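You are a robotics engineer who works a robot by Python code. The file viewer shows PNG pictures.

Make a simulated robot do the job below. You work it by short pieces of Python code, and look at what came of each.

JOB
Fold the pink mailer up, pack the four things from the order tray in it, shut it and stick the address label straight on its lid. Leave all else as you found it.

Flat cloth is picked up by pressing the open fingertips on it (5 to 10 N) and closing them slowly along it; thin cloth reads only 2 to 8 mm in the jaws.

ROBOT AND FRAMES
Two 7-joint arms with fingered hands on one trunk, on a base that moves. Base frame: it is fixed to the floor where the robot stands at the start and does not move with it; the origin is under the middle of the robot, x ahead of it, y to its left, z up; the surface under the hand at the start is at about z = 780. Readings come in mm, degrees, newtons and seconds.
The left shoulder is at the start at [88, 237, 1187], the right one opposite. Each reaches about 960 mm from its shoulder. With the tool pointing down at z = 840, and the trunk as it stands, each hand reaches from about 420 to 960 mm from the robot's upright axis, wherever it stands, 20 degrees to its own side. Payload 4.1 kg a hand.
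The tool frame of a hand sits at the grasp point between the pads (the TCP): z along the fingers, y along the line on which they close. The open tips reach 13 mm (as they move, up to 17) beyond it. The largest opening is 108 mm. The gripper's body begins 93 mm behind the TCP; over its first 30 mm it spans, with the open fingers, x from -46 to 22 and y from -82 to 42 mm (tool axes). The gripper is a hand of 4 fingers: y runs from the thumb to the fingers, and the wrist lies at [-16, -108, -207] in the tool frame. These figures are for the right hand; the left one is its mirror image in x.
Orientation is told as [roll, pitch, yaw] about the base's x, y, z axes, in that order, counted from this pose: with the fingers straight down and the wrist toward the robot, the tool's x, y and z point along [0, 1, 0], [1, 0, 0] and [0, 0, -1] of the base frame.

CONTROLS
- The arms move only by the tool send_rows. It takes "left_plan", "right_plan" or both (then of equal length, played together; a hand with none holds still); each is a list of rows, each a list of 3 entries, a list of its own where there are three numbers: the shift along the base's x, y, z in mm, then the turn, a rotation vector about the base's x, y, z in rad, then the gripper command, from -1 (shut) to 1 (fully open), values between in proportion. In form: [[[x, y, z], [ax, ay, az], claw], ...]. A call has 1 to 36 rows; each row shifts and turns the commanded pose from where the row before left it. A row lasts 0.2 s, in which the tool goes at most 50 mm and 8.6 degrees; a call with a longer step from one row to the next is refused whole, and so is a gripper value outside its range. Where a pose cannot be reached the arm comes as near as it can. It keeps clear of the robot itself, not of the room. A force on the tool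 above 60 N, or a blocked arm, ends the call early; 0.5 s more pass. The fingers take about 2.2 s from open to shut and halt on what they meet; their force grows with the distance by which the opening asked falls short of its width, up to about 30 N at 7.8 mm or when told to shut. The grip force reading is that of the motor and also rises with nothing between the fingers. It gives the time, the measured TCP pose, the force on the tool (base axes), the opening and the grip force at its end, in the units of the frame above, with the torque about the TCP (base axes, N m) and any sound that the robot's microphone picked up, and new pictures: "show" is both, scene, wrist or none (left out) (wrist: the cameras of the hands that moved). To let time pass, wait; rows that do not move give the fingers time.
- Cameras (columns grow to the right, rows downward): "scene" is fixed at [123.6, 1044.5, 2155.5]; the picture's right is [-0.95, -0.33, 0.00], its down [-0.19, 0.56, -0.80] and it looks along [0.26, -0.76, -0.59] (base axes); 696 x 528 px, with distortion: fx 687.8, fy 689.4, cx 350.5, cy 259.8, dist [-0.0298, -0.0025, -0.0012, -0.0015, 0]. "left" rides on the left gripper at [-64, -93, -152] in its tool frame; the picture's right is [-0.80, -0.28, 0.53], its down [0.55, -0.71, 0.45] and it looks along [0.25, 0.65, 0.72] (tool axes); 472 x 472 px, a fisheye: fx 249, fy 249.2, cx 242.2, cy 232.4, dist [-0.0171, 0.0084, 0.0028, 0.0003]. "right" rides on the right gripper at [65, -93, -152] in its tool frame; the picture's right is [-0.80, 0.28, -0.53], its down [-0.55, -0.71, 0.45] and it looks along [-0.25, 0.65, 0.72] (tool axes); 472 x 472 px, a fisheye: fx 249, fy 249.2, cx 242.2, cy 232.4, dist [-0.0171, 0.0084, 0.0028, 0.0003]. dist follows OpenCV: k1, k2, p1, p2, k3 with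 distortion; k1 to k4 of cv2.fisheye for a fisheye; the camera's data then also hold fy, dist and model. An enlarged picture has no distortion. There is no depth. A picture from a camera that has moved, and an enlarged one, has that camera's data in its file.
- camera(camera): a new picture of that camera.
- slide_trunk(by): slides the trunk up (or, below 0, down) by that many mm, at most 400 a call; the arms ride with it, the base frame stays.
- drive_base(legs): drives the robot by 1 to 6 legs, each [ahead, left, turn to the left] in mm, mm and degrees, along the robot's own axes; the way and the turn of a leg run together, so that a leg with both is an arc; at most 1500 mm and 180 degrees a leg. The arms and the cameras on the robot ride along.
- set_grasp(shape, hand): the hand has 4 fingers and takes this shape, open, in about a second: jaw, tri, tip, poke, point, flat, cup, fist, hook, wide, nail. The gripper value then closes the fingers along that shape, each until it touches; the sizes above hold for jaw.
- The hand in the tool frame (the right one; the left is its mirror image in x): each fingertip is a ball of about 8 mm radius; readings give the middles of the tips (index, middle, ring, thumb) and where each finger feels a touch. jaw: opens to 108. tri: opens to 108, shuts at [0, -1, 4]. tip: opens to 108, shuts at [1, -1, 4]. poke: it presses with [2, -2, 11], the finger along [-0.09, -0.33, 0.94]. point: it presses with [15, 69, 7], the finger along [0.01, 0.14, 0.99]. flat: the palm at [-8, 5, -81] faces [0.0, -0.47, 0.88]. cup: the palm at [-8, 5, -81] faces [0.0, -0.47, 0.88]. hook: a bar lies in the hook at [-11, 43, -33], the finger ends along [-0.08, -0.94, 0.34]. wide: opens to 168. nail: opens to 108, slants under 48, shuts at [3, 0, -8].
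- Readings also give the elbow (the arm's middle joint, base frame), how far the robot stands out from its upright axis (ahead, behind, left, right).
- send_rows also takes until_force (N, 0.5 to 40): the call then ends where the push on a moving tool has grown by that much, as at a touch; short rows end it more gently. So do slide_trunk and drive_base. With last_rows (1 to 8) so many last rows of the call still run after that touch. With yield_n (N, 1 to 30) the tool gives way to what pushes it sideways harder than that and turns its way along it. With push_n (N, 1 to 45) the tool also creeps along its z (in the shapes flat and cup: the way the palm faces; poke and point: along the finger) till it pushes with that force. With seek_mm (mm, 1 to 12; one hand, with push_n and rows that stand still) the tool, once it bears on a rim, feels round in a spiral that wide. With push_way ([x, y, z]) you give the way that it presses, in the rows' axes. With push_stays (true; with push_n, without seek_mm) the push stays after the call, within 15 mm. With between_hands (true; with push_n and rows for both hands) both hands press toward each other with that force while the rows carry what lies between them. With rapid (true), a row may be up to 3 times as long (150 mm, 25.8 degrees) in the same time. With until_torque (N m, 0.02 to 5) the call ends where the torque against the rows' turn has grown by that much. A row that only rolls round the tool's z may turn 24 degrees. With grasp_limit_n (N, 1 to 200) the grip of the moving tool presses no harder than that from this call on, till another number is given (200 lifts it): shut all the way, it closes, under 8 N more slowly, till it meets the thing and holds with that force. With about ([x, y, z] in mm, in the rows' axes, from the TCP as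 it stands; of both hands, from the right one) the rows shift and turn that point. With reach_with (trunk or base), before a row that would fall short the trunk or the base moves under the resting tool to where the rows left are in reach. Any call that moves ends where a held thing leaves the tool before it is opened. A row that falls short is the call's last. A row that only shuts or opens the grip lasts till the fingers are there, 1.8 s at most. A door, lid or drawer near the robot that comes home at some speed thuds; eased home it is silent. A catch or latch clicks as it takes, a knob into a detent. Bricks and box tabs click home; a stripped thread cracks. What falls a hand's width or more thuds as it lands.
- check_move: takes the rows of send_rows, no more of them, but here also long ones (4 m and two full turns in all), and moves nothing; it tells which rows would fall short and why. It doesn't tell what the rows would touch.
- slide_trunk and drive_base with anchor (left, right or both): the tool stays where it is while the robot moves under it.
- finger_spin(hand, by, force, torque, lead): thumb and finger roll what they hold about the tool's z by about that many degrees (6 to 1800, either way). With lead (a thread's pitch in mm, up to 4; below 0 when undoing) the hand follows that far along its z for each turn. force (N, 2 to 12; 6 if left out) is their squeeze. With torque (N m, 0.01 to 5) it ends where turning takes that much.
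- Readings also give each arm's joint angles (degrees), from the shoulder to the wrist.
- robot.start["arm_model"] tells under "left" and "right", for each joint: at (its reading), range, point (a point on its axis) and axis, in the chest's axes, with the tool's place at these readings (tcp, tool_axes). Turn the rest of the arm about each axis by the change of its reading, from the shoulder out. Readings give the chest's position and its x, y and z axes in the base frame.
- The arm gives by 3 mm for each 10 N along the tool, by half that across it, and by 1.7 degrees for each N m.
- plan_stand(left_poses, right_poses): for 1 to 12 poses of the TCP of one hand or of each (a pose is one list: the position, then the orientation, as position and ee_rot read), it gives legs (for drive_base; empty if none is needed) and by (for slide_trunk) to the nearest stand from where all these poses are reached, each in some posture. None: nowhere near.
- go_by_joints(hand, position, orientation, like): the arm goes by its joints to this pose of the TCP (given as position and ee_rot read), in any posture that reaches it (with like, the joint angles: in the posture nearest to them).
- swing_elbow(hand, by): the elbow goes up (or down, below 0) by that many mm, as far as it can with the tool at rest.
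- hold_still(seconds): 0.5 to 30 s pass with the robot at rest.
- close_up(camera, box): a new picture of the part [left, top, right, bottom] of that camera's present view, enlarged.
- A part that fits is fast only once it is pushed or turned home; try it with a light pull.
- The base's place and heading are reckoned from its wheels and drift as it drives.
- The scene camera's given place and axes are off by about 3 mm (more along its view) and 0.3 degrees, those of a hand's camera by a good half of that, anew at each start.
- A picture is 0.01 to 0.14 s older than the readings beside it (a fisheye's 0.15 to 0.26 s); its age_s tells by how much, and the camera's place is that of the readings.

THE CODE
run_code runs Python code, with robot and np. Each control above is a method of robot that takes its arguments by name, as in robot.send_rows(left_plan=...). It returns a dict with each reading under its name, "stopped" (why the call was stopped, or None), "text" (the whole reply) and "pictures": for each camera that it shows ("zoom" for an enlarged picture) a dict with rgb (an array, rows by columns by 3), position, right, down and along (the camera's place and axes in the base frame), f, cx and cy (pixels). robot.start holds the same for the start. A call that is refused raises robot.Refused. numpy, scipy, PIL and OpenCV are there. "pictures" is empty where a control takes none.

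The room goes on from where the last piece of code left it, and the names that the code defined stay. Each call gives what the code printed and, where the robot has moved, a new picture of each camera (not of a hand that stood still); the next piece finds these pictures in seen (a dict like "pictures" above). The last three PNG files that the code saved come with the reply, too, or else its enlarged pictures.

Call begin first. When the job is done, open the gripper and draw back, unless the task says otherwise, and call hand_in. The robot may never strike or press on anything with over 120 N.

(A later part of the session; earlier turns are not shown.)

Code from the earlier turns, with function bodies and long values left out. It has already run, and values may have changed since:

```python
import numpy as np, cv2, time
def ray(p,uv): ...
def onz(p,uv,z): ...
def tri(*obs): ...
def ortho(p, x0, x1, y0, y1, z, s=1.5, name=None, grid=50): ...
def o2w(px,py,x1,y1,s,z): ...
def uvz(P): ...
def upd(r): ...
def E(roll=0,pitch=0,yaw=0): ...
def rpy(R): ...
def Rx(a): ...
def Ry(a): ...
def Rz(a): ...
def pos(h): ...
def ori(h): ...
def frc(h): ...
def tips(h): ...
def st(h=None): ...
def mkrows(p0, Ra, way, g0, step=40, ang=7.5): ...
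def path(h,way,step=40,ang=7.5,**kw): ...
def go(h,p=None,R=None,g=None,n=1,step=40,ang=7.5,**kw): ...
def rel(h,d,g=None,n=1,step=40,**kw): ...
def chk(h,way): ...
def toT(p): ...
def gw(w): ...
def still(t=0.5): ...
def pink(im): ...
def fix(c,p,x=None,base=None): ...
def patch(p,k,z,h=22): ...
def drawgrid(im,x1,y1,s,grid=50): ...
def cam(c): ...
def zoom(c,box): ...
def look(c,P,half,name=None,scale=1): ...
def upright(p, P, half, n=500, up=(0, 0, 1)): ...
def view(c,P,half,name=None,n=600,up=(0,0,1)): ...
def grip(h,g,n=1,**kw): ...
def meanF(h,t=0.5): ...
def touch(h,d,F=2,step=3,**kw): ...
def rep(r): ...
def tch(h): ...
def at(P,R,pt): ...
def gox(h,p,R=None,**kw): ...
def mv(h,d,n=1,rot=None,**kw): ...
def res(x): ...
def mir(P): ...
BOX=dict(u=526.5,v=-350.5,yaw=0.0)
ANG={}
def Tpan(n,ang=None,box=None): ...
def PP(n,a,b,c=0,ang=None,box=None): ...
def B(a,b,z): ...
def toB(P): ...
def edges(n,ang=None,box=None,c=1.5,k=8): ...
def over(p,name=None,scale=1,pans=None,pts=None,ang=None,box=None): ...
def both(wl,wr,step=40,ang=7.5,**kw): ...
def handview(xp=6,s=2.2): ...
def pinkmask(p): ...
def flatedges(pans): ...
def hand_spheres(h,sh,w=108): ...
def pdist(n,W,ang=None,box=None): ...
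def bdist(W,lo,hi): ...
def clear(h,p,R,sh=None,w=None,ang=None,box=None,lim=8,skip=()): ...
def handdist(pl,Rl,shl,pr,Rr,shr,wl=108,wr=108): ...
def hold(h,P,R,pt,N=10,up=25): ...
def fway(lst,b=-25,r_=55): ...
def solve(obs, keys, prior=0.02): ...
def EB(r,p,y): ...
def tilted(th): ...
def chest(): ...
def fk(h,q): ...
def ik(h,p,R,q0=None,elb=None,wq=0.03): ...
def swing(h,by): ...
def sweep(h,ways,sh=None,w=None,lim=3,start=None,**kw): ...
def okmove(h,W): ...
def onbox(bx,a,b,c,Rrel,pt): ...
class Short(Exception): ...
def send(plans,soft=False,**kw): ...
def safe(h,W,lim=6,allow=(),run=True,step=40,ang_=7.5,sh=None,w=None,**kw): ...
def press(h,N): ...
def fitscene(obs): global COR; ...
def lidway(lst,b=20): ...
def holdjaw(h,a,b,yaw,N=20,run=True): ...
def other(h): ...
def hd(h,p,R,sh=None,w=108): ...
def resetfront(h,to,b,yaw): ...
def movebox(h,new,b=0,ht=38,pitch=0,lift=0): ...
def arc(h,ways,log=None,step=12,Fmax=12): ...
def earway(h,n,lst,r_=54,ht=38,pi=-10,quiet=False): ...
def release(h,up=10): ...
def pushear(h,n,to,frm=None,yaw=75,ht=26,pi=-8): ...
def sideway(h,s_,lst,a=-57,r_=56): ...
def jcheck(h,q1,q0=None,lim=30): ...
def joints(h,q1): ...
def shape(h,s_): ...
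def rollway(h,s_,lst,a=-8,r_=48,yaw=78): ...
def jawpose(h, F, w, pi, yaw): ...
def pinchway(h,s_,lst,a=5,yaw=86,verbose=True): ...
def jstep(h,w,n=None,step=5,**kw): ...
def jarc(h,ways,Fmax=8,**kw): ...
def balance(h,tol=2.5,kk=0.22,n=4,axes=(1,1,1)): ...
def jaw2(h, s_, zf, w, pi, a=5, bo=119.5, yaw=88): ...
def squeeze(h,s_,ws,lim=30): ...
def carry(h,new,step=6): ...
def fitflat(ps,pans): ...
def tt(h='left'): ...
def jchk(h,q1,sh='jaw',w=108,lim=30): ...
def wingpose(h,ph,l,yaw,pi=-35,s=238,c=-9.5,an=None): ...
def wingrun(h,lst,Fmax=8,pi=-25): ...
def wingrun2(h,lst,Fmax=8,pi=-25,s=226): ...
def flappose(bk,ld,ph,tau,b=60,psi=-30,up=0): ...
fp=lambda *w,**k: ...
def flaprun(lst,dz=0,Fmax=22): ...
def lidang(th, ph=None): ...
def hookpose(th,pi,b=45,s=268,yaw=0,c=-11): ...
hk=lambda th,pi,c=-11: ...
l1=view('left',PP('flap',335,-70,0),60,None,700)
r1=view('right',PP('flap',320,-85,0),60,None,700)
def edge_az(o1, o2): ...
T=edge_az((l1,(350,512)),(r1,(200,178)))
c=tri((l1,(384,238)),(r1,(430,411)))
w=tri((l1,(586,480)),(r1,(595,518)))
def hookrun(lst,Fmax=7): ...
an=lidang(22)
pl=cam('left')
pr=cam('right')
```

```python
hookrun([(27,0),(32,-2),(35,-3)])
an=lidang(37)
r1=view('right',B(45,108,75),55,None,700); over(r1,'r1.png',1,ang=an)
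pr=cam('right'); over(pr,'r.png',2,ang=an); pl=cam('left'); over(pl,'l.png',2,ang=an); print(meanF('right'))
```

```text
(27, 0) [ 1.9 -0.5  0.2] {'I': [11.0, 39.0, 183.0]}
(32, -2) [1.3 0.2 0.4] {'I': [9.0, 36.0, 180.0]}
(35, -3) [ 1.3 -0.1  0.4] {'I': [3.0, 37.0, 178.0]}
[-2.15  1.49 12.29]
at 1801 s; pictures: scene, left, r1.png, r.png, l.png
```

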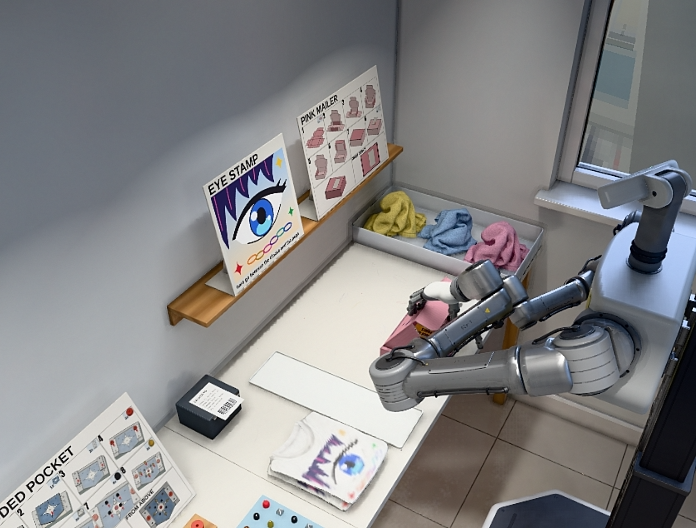

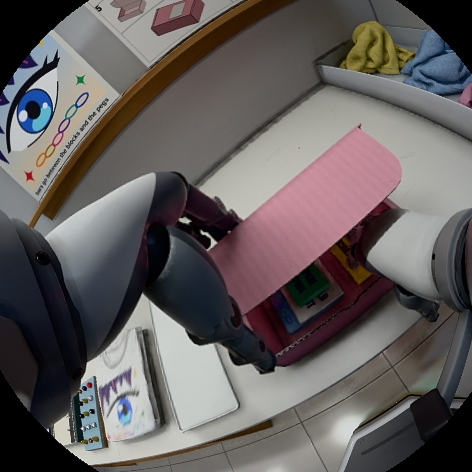

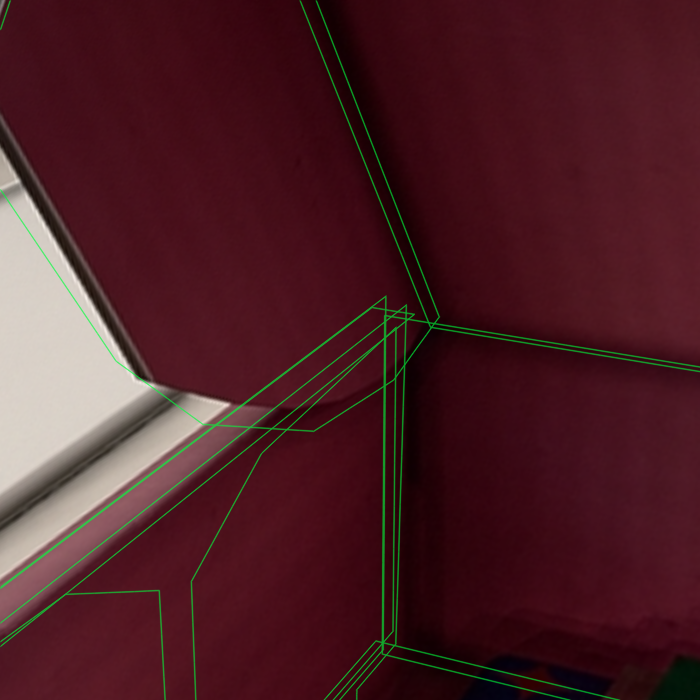

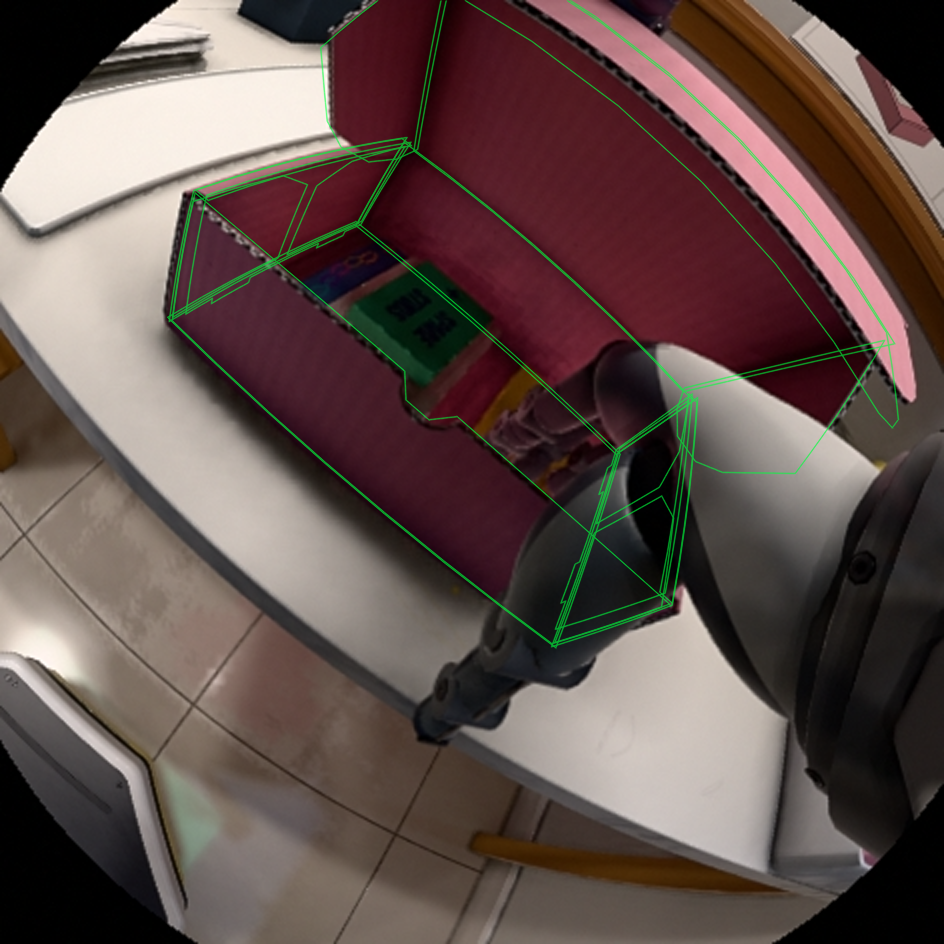

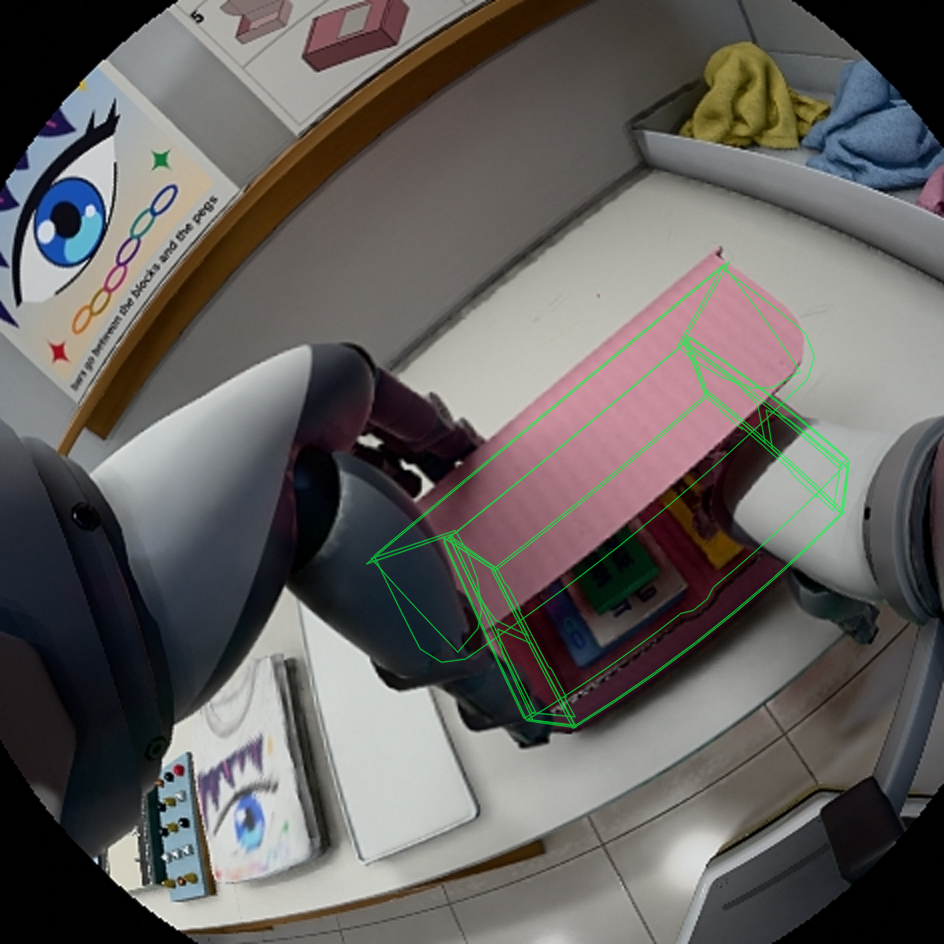

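```python
hookrun([(30,-2),(26,-1)])
ANG.update(lidang(25))
def rtip(a,b,z,pi,y): R=EB(0,pi,y); return at(B(a,b,z),R,[0,61.5,4]),R
Wx=[rtip(-22,-46,36,-1,8),rtip(-45,-46,55,-6,8),rtip(-52,-48,88,-22,8),rtip(-125,-60,98,-28,15),rtip(-125,-190,110,-15,35)]
for p,R in Wx: print(p.round(),clear('right',p,R,'jaw',108,lim=15),hd('right',p,R))
print(okmove('right',Wx),sweep('right',Wx,None,None,lim=8))
```

```text
(30, -2) [ 0.7 -0.   0.6] {'I': [6.0, 35.0, 200.0]}
(26, -1) [ 0.8 -0.2 -0.2] {'I': [22.0, 37.0, 187.0]}
[ 379. -326.  819.] {} (66.8, 'cam', 'wrist')
[ 356. -326.  833.] {} (83.7, 'cam', 'wrist')
[ 352. -328.  849.] {} (104.2, 'Ttip', 'palm')
[ 282. -347.  853.] {} (138.0, 'Ttip', 'I2')
[ 289. -497.  878.] {} (233.6, 'cam', 'palm')
(True, 'every row is in reach') {}
at 1805 s; pictures: scene, left
```

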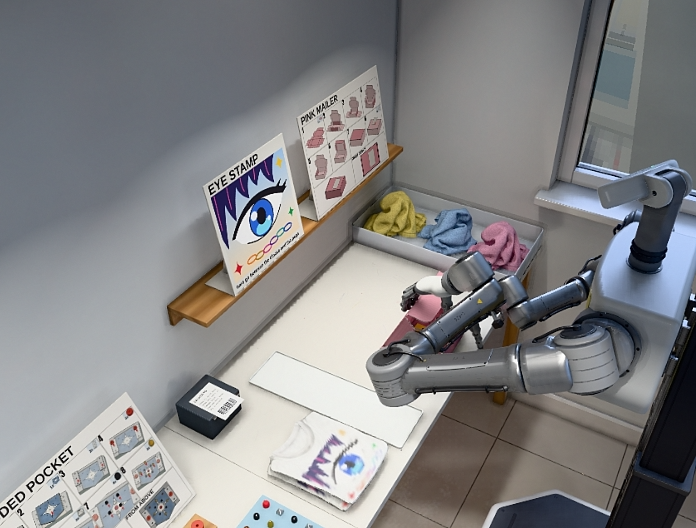

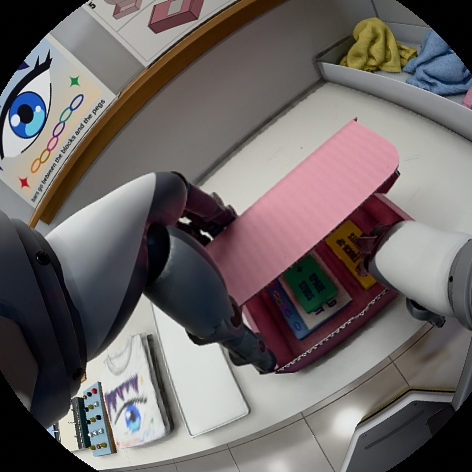

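```python
hookrun([(19,0)]); ANG.update(lidang(19))
release('right',9)
safe('right',Wx,lim=8,step=20,ang_=4); still(); st()
pr=cam('right'); over(pr,'r.png',2); pl=cam('left'); over(pl,'l.png',2)
```

```text
(19, 0) [-0.2  0.   0.2] {}
L p [ 443.5 -216.8  975.5] rpy [ 0.1  0.1 -7.1] F [ 0.8 -0.3  0.3] w 105.7 gf 0.0 jaw elb [ 345.  149. 1119.] q [  63   25  -75  122   30 -100   93]
R p [ 289.2 -499.1  879.1] rpy [  0.2 -15.   35.8] F [-0.6  0.9  0. ] w 104.7 gf 0.1 jaw elb [ -70. -773. 1219.] q [-26  84 -27 127 -28  -6  82]
at 1815 s; pictures: scene, right, left, r.png, l.png
```

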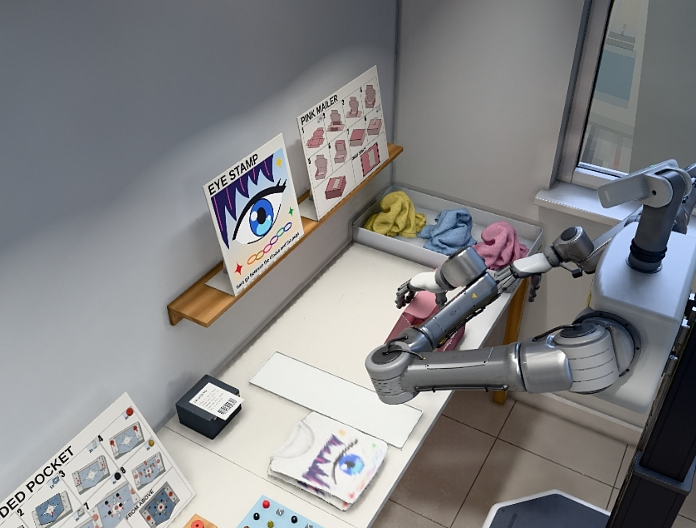

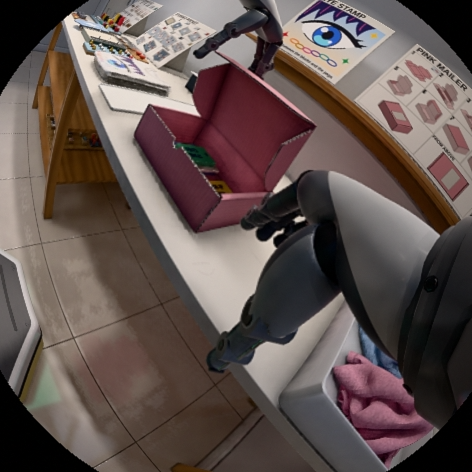

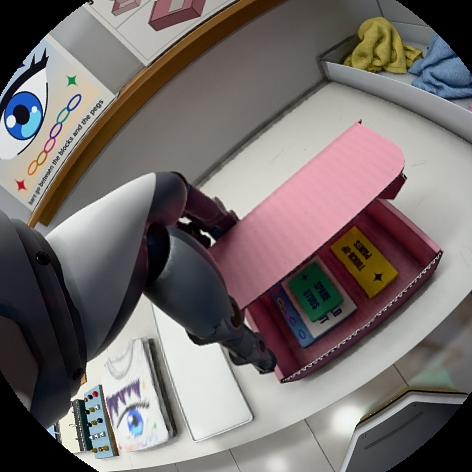

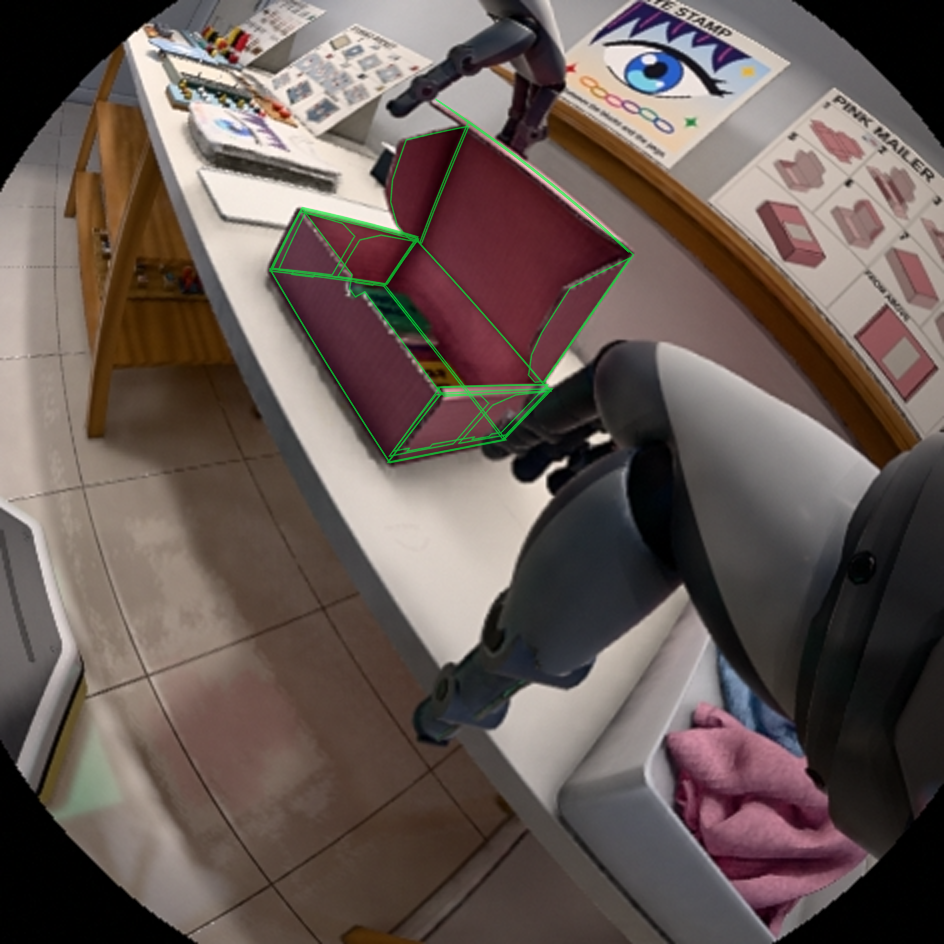

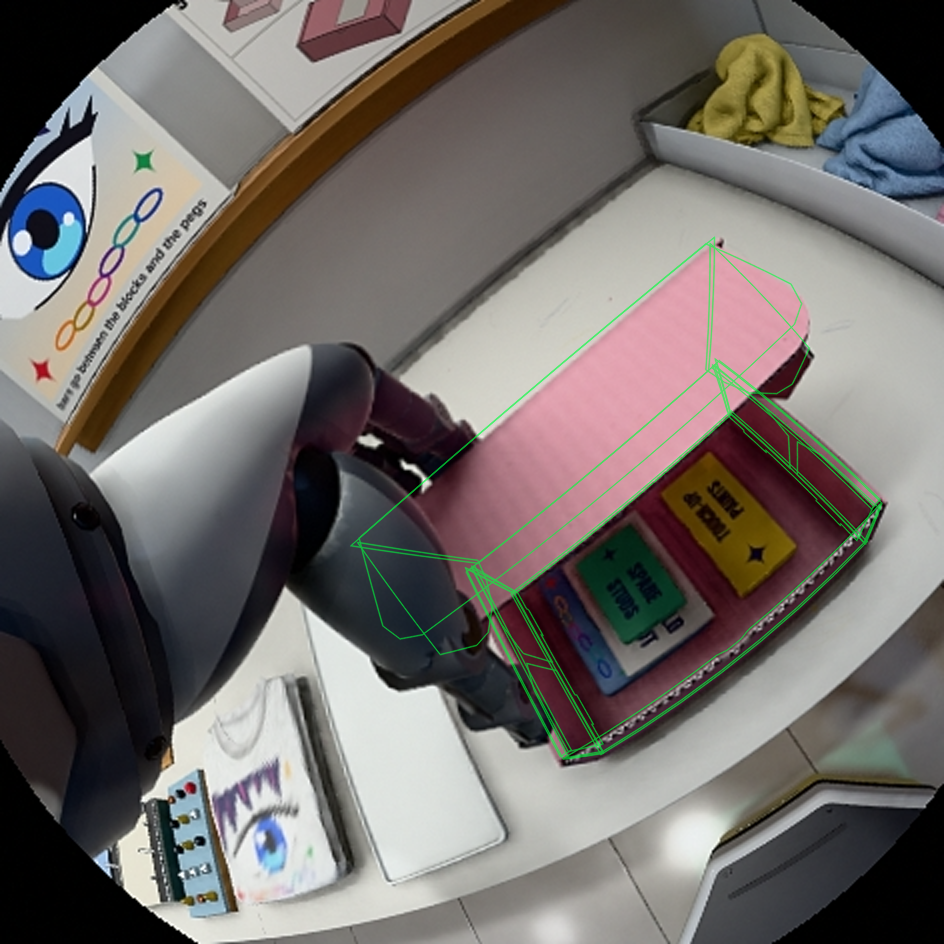

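```python
def hk(th,pi,c=-11,s=272,b=6): return hookpose(th,pi,b=b,yaw=0,s=s,c=c)
path('left',[hookpose(19,0,b=55,yaw=-8,s=272,c=-17)[:2],hk(19,0,-17,276)[:2]],step=12,ang=2)
HK=[(24,-1,-11,276),(30,-2,-11,274),(36,-4,-11,272),(42,-6,-11,270),(48,-8,-11,268)]
print(okmove('left',[hk(*w)[:2] for w in HK+[(65,-14,-11,260),(65,-35,-11,260)]]))
hookrun(HK)
an=lidang(47)
pr=cam('right'); over(pr,'r.png',2,ang=an); pl=cam('left'); over(pl,'l.png',2,ang=an)
r1=view('right',B(20,-108,90),70,None,700); over(r1,'r1.png',1,ang=an)
```

```text
(True, 'every row is in reach')
(24, -1, -11, 276) [ 0.5 -0.1  0.1] {'M': [25.0, 4.0, 192.0]}
(30, -2, -11, 274) [ 0.9 -0.3  0.6] {'I': [15.0, -12.0, 184.0]}
(36, -4, -11, 272) [ 0.6 -0.2  1.7] {'I': [-4.0, -11.0, 174.0]}
(42, -6, -11, 270) [0.5 0.5 1.6] {'I': [-11.0, -13.0, 165.0]}
(48, -8, -11, 268) [ 1.1 -0.4  1.2] {'I': [-22.0, -11.0, 152.0]}
at 1829 s; pictures: scene, left, r.png, l.png, r1.png
```

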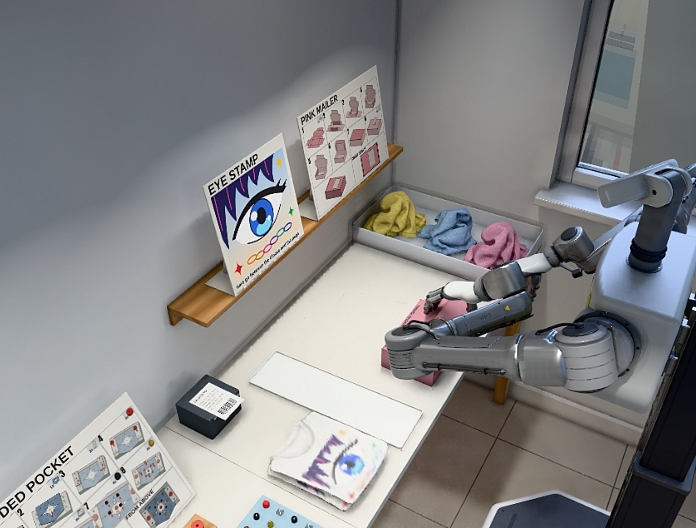

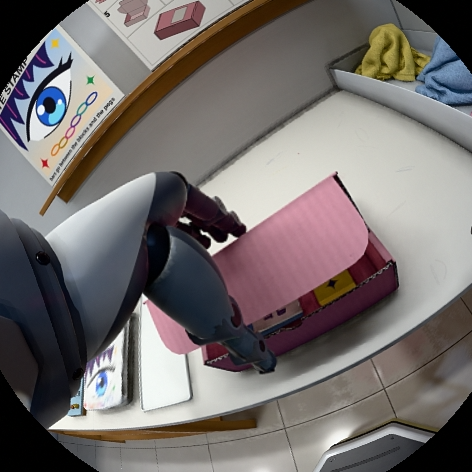

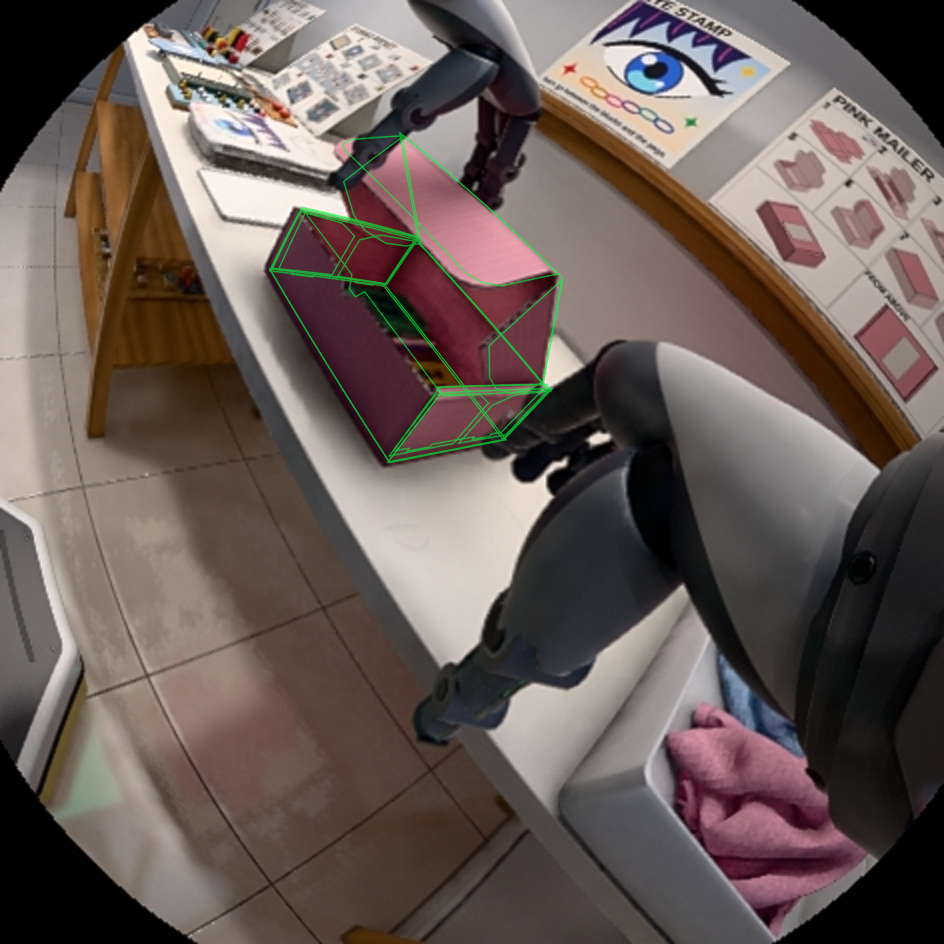

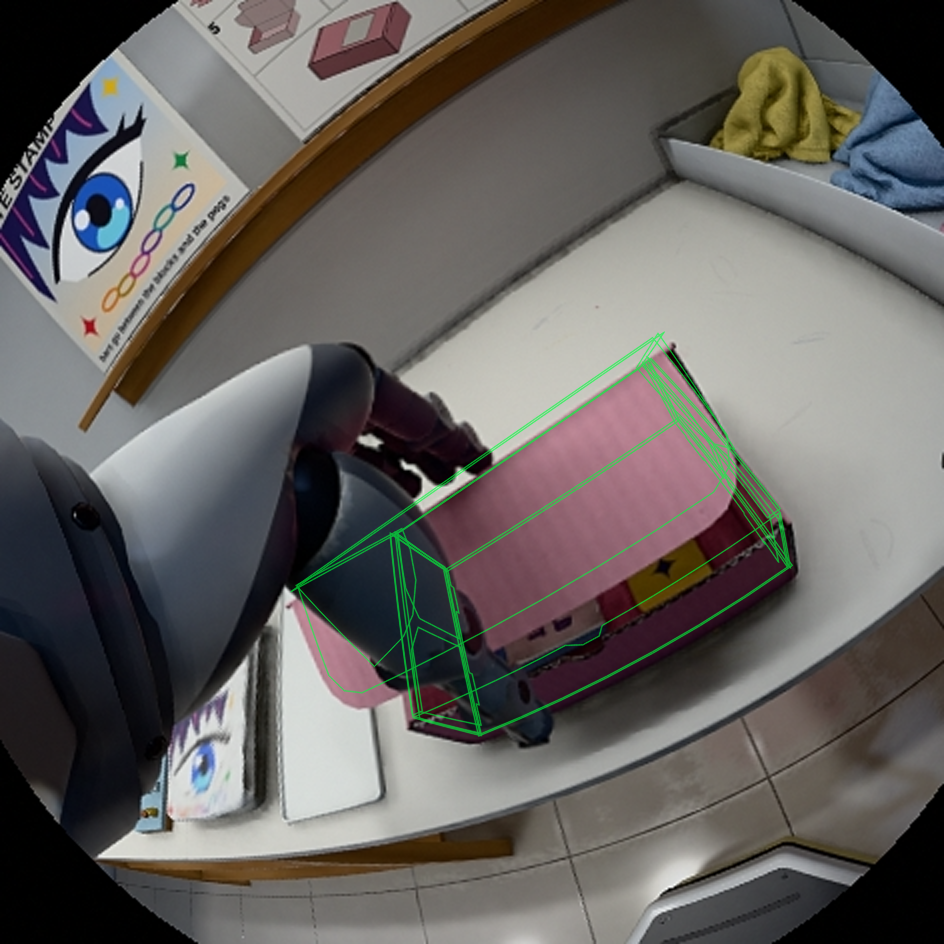

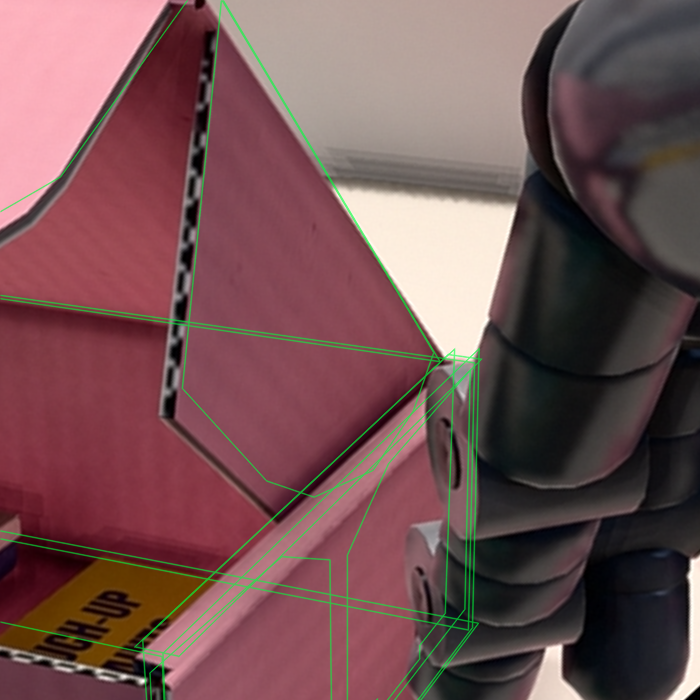

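```python
r1=view('right',B(-78,-118,35),45,'r1.png',600)
l1=view('left',B(-78,-100,45),55,'l1.png',600)
r2=view('right',B(-78,118,35),55,'r2.png',600)
```

```text
at 1829 s; pictures: r1.png, l1.png, r2.png
```

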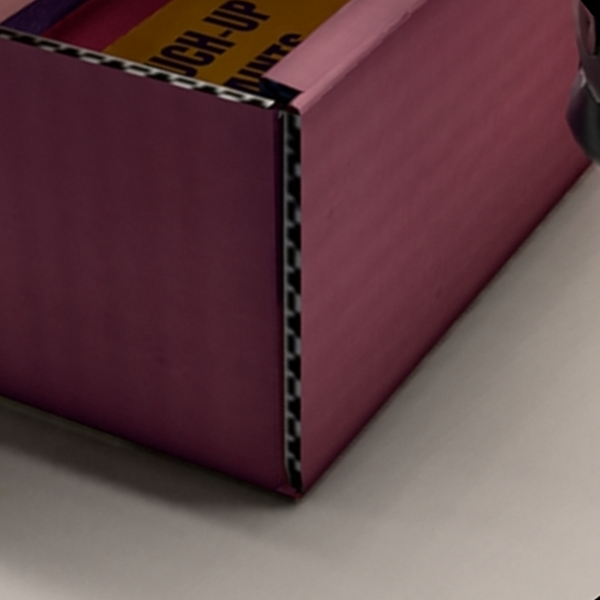

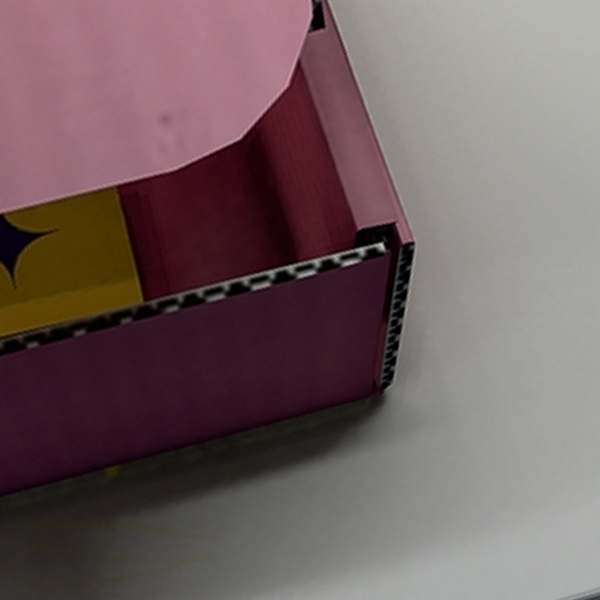

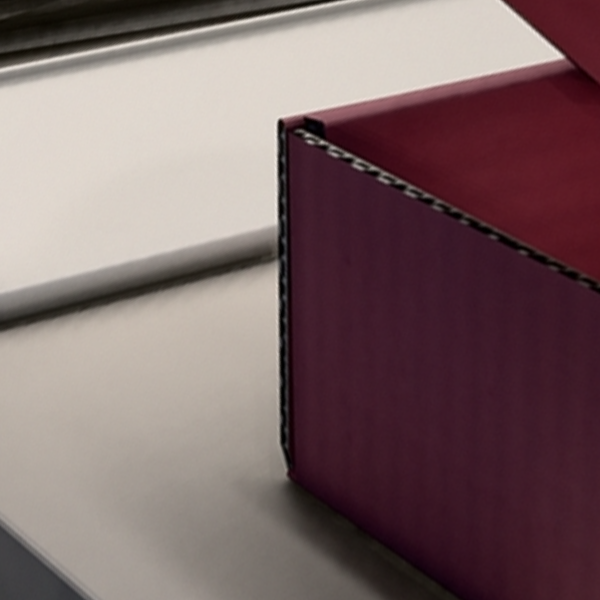

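```python
c=tri((r1,(300,111)),(l1,(413,243))); print('FR top',toB(c[0]),c[1])
c=tri((r1,(301,498)),(l1,(386,390))); print('FR bot',toB(c[0]),c[1])
c=tri((r1,(270,104)),(l1,(383,247))); print('front top end',toB(c[0]),c[1])
print(toB(onz(r1,(301,498),780.5)),toB(onz(l1,(386,390),780.5)),toB(onz(r2,(288,476),780.5)),toB(onz(r2,(279,121),853)),toB(onz(r1,(300,111),853)),toB(onz(r1,(598,160),780.5)))
print(toB(onz(l1,(383,247),851)),toB(onz(l1,(0,346),851)))
```

```text
FR top [ -82.78 -119.15   69.39] [1.48 1.48]
FR bot [ -81.49 -118.61   -1.51] [1.45 1.45]
front top end [ -81.95 -114.05   68.81] [1.31 1.31]
[ -82.08 -120.41    0.5 ] [ -83.37 -117.26    0.5 ] [-81.68 116.49   0.5 ] [-86.19 112.21  73.  ] [ -86.41 -122.59   73.  ] [  36.01 -122.03    0.5 ]
[ -84.07 -112.66   71.  ] [-83.69 -47.68  71.  ]
at 1829 s; pictures: none, as the robot has not moved
```

```python
BOX['u']-=5.3; BOX['v']-=1.2; ANG.update(back=89.5,lid=48.5,front=89.5)
Rn=Rz(BOX['yaw'])@Ry(15)@E(0,0,82.5)
pn=at(B(92,61.5,17),Rn,[9,61,4]); print(pn,toB(pn+Rn@np.array([-7,-61,2])),clear('right',pn,Rn,'jaw',108,lim=15),hd('right',pn,Rn))
Wn=[(np.array([420,-520,900.]),EB(0,-8,55)),(np.array([560,-470,890.]),EB(0,-3,75)),(pn+[35,-60,70],Rn),(pn+[30,0,20],Rn),(pn+[14,0,0],Rn)]
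print(okmove('right',Wn+[(pn,Rn)]),sweep('right',Wn,None,None,lim=10))
print([hd('right',*w) for w in Wn]); print(ik('right',pn,Rn)[:2])
```

```text
[ 549.54 -270.67  800.62] [ 92.46 -61.54  18.95] {'base': ('Itip', 13.5), 'back': ('Ttip', 6.1), 'lid': ('T2', 12.0), 'table': ('Rtip', 4.1)} (75.3, 'I2', 'cam')
(True, 'every row is in reach') {'table': ('Rtip', 4.2, 4)}
[(171.1, 'Itip', 'Itip'), (162.7, 'Itip', 'I2'), (129.7, 'M2', 'I1'), (101.4, 'I2', 'cam'), (84.9, 'I2', 'cam')]
(array([ 58.03,  33.24, -76.18,  45.56, -56.56,  63.18, 106.33]), np.float64(0.08522542158909353))
at 1829 s; pictures: scene
```

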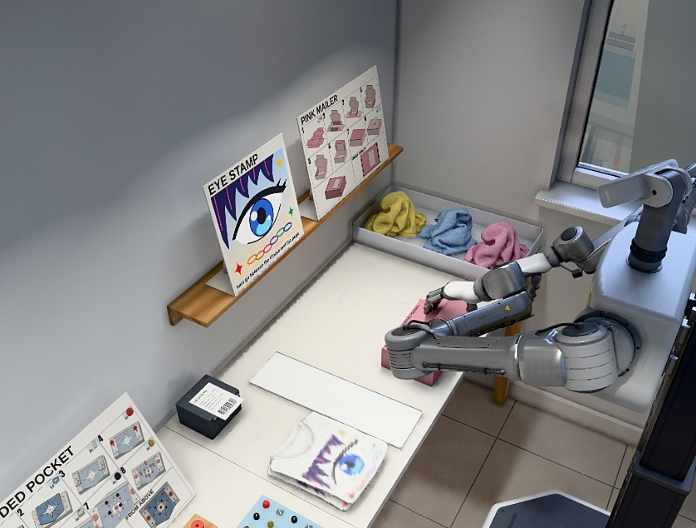

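```python
pn=at(B(90.5,61.5,21),Rn,[9,61,4]); Wn[-1]=(pn+[12,0,0],Rn)
safe('right',Wn,lim=6); gox('right',pn+[6,0,0],Rn); print(toB(tips('right')))
for i in range(3):
    mv('right',[-2,0,0],2); still(); print(toB(tips('right'))[[0,3]].round(1).tolist(),tch('right'))
    if tch('right'): break
st(); print(tch('left'))
pr=cam('right'); over(pr,'r.png',2); pl=cam('left'); over(pl,'l.png',2)
```

```text
[[ 95.04  60.52  19.43]
 [113.55  59.8   14.46]
 [132.25  57.1   13.79]
 [ 96.27 -62.8   22.14]]
[[93.8, 60.9, 21.1], [94.8, -62.5, 24.1]] None
[[90.7, 60.3, 18.6], [91.7, -63.0, 21.6]] None
[[87.5, 61.7, 20.1], [88.5, -61.6, 23.1]] None
L p [ 389.5 -275.6  935.3] rpy [ 0.3 -7.9  0.6] F [ 0.5 -0.3  0.3] w 103.9 gf 0.0 jaw elb [ 349.   65. 1110.] q [  66   12  -90  119   21 -110  114]
R p [ 545.2 -270.2  804.4] rpy [15.1  2.1 83.3] F [0.2 0.1 0.2] w 104.7 gf 0.0 jaw elb [ 332. -530. 1139.] q [ 62  36 -89  51 -45  57 105]
{'I': [439.0, -282.8, 932.1]}
at 1839 s; pictures: scene, right, r.png, l.png
```

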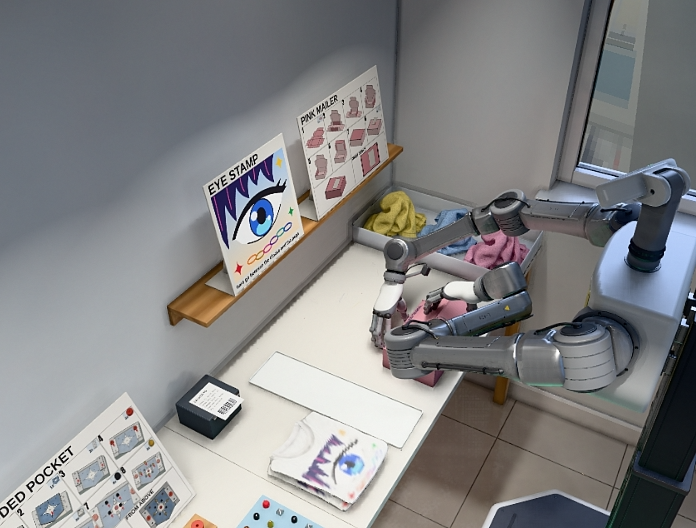

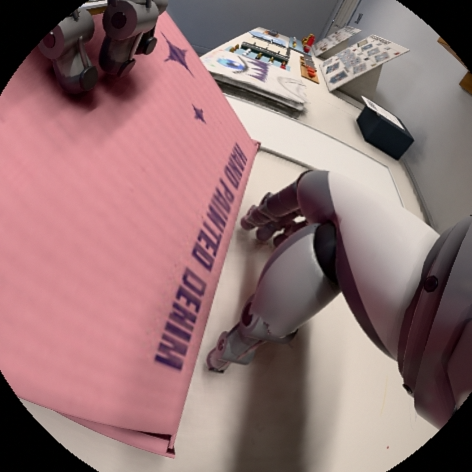

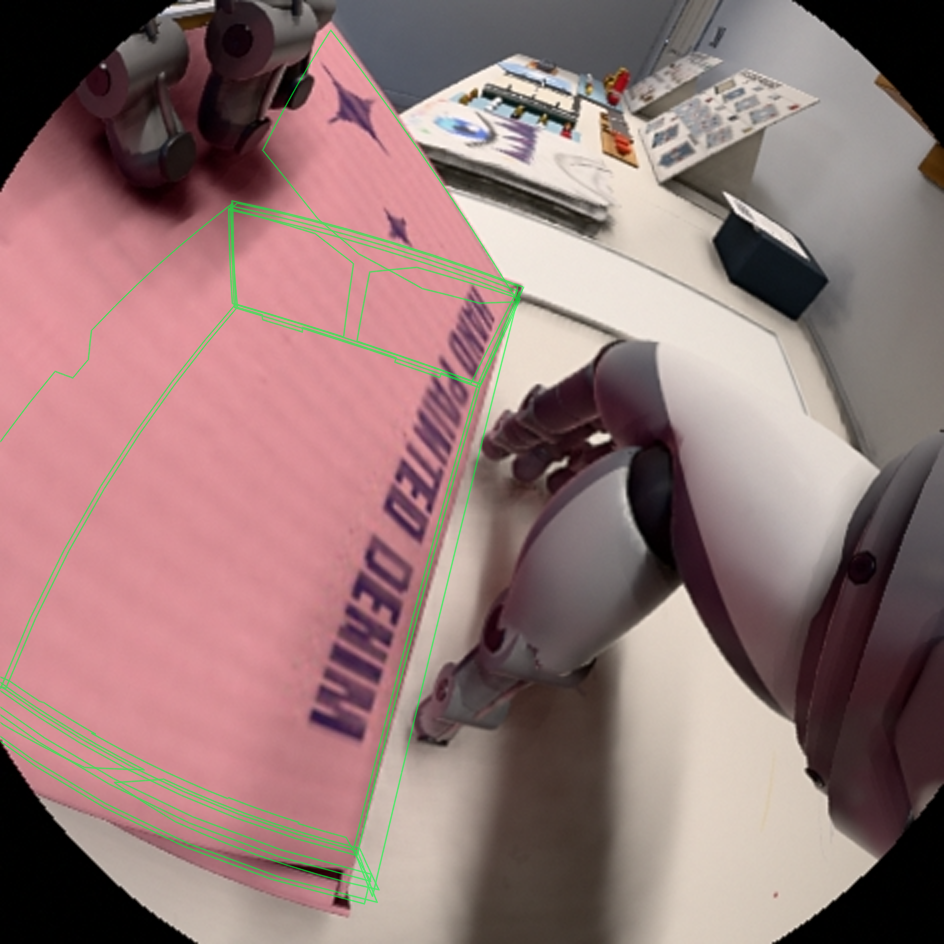

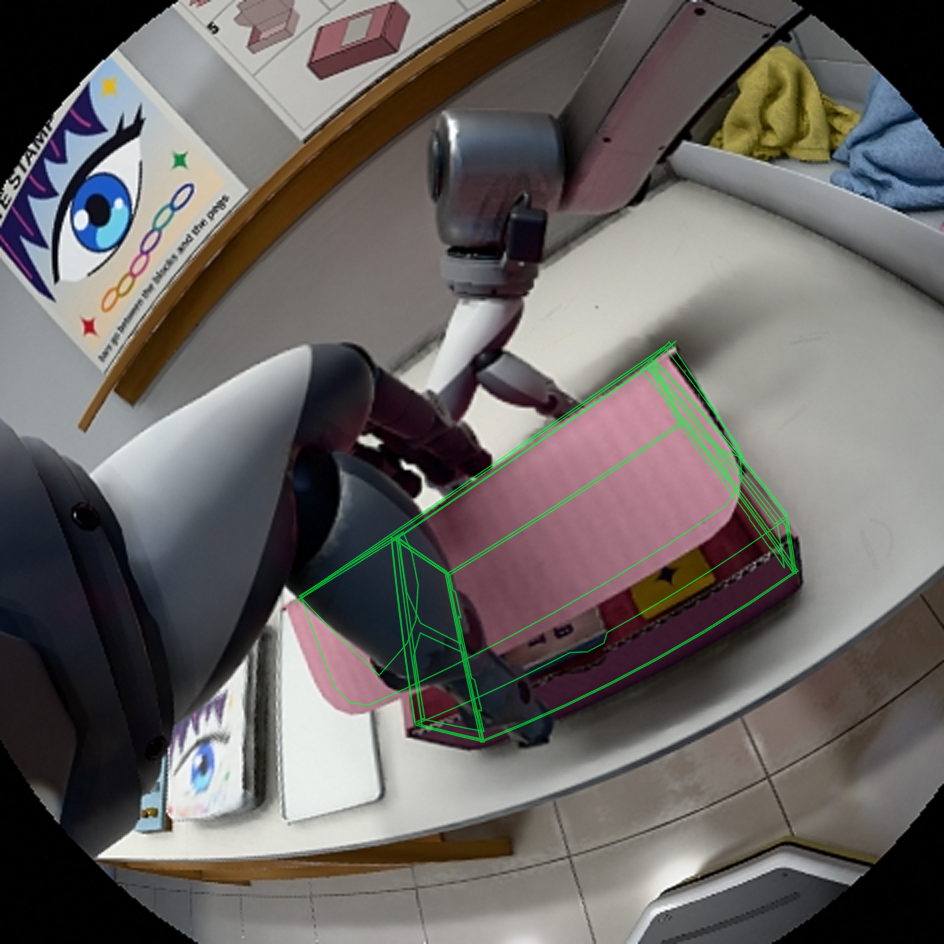

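```python
l2=view('left',B(-78,-100,45),55,'l1.png',600)
r2=view('right',B(70,-112,70),35,'r1.png',600)
print(meanF('left',2),tch('left'))
```

```text
[ 0.37 -0.1   1.  ] {'I': [439.4, -282.9, 932.5]}
at 1841 s; pictures: scene, l1.png, r1.png
```

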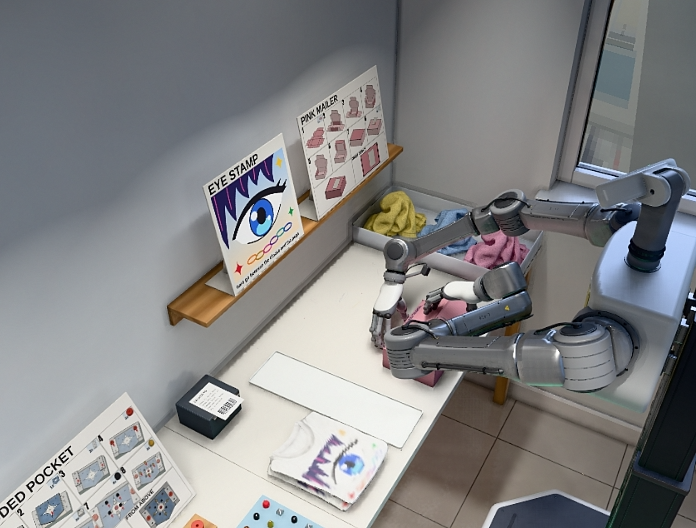

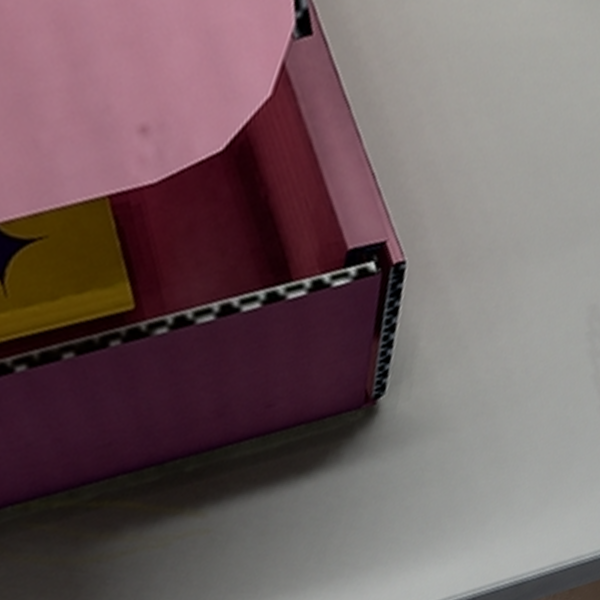

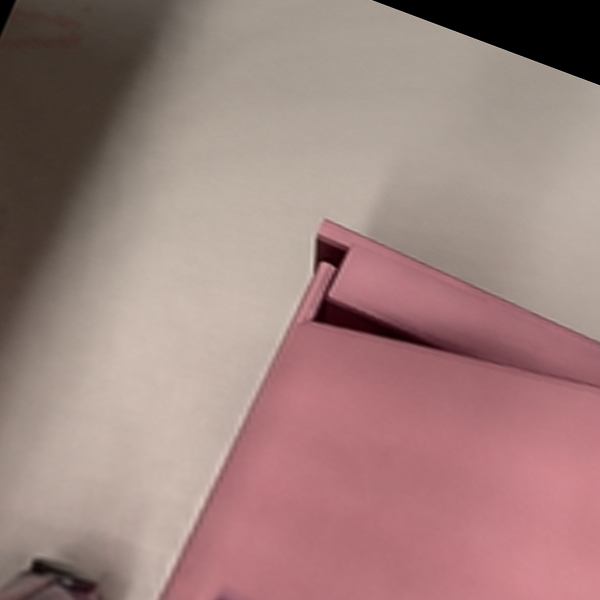

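```python
print('before',toB(onz(l1,(413,243),851)),toB(onz(l1,(386,390),780.5)),toB(onz(l1,(0,346),851)))
print('now   ',toB(onz(l2,(405,262),851)),toB(onz(l2,(378,402),780.5)),toB(onz(l2,(0,369),851)))
print('rear',toB(onz(r2,(324,219),852)),toB(onz(r2,(165,595),850)),toB(onz(pr,(520/2,287/2),852)))
```

```text
before [ -79.45 -116.56   71.  ] [ -78.06 -116.12    0.5 ] [-78.38 -46.54  71.  ]
now    [ -87.68 -115.22   71.  ] [ -86.5  -114.45    0.5 ] [-85.85 -46.81  71.  ]
rear [  71.15 -121.61   72.  ] [ 70.16 -75.63  70.  ] [ 75.48 115.39  72.  ]
at 1841 s; pictures: none, as the robot has not moved
```

```python
still(3); l3=view('left',B(-78,-100,45),55,'l1.png',600)
print(np.abs(l3['rgb'].astype(int)-l2['rgb']).mean(), cv2.phaseCorrelate(cv2.cvtColor(l3['rgb'],cv2.COLOR_RGB2GRAY).astype(np.float32)[200:450,200:450],cv2.cvtColor(l2['rgb'],cv2.COLOR_RGB2GRAY).astype(np.float32)[200:450,200:450]))
BOX['u']-=7.2; BOX['yaw']-=0.3
for i in range(5):
    mv('right',[-2,0,0],2); still(); print(toB(tips('right'))[[0,3]].round(1).tolist(),tch('right'),frc('right'))
    if tch('right') or toB(tips('right'))[0][0]<88: break
l4=view('left',B(-71,-100,45),55,'l2.png',600); print(toB(onz(l4,(405,262),851)))
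```

```text
10.411711111111112 ((-1.561347896119912, -14.659101899488945), 0.272783794921875)
[[94.0, 61.2, 20.8], [95.7, -62.2, 23.8]] None [ 0.2  -0.47  0.6 ]
[[91.0, 62.3, 19.8], [92.6, -61.0, 22.8]] None [0.61 0.02 1.2 ]
[[89.3, 61.3, 20.4], [91.0, -62.0, 23.4]] None [-0.29 -0.06  0.4 ]
[[87.3, 61.0, 19.0], [88.9, -62.3, 22.0]] None [-0.35 -0.78  0.5 ]
[ -80.51 -115.3    71.  ]
at 1850 s; pictures: scene, right, l1.png, l2.png
```

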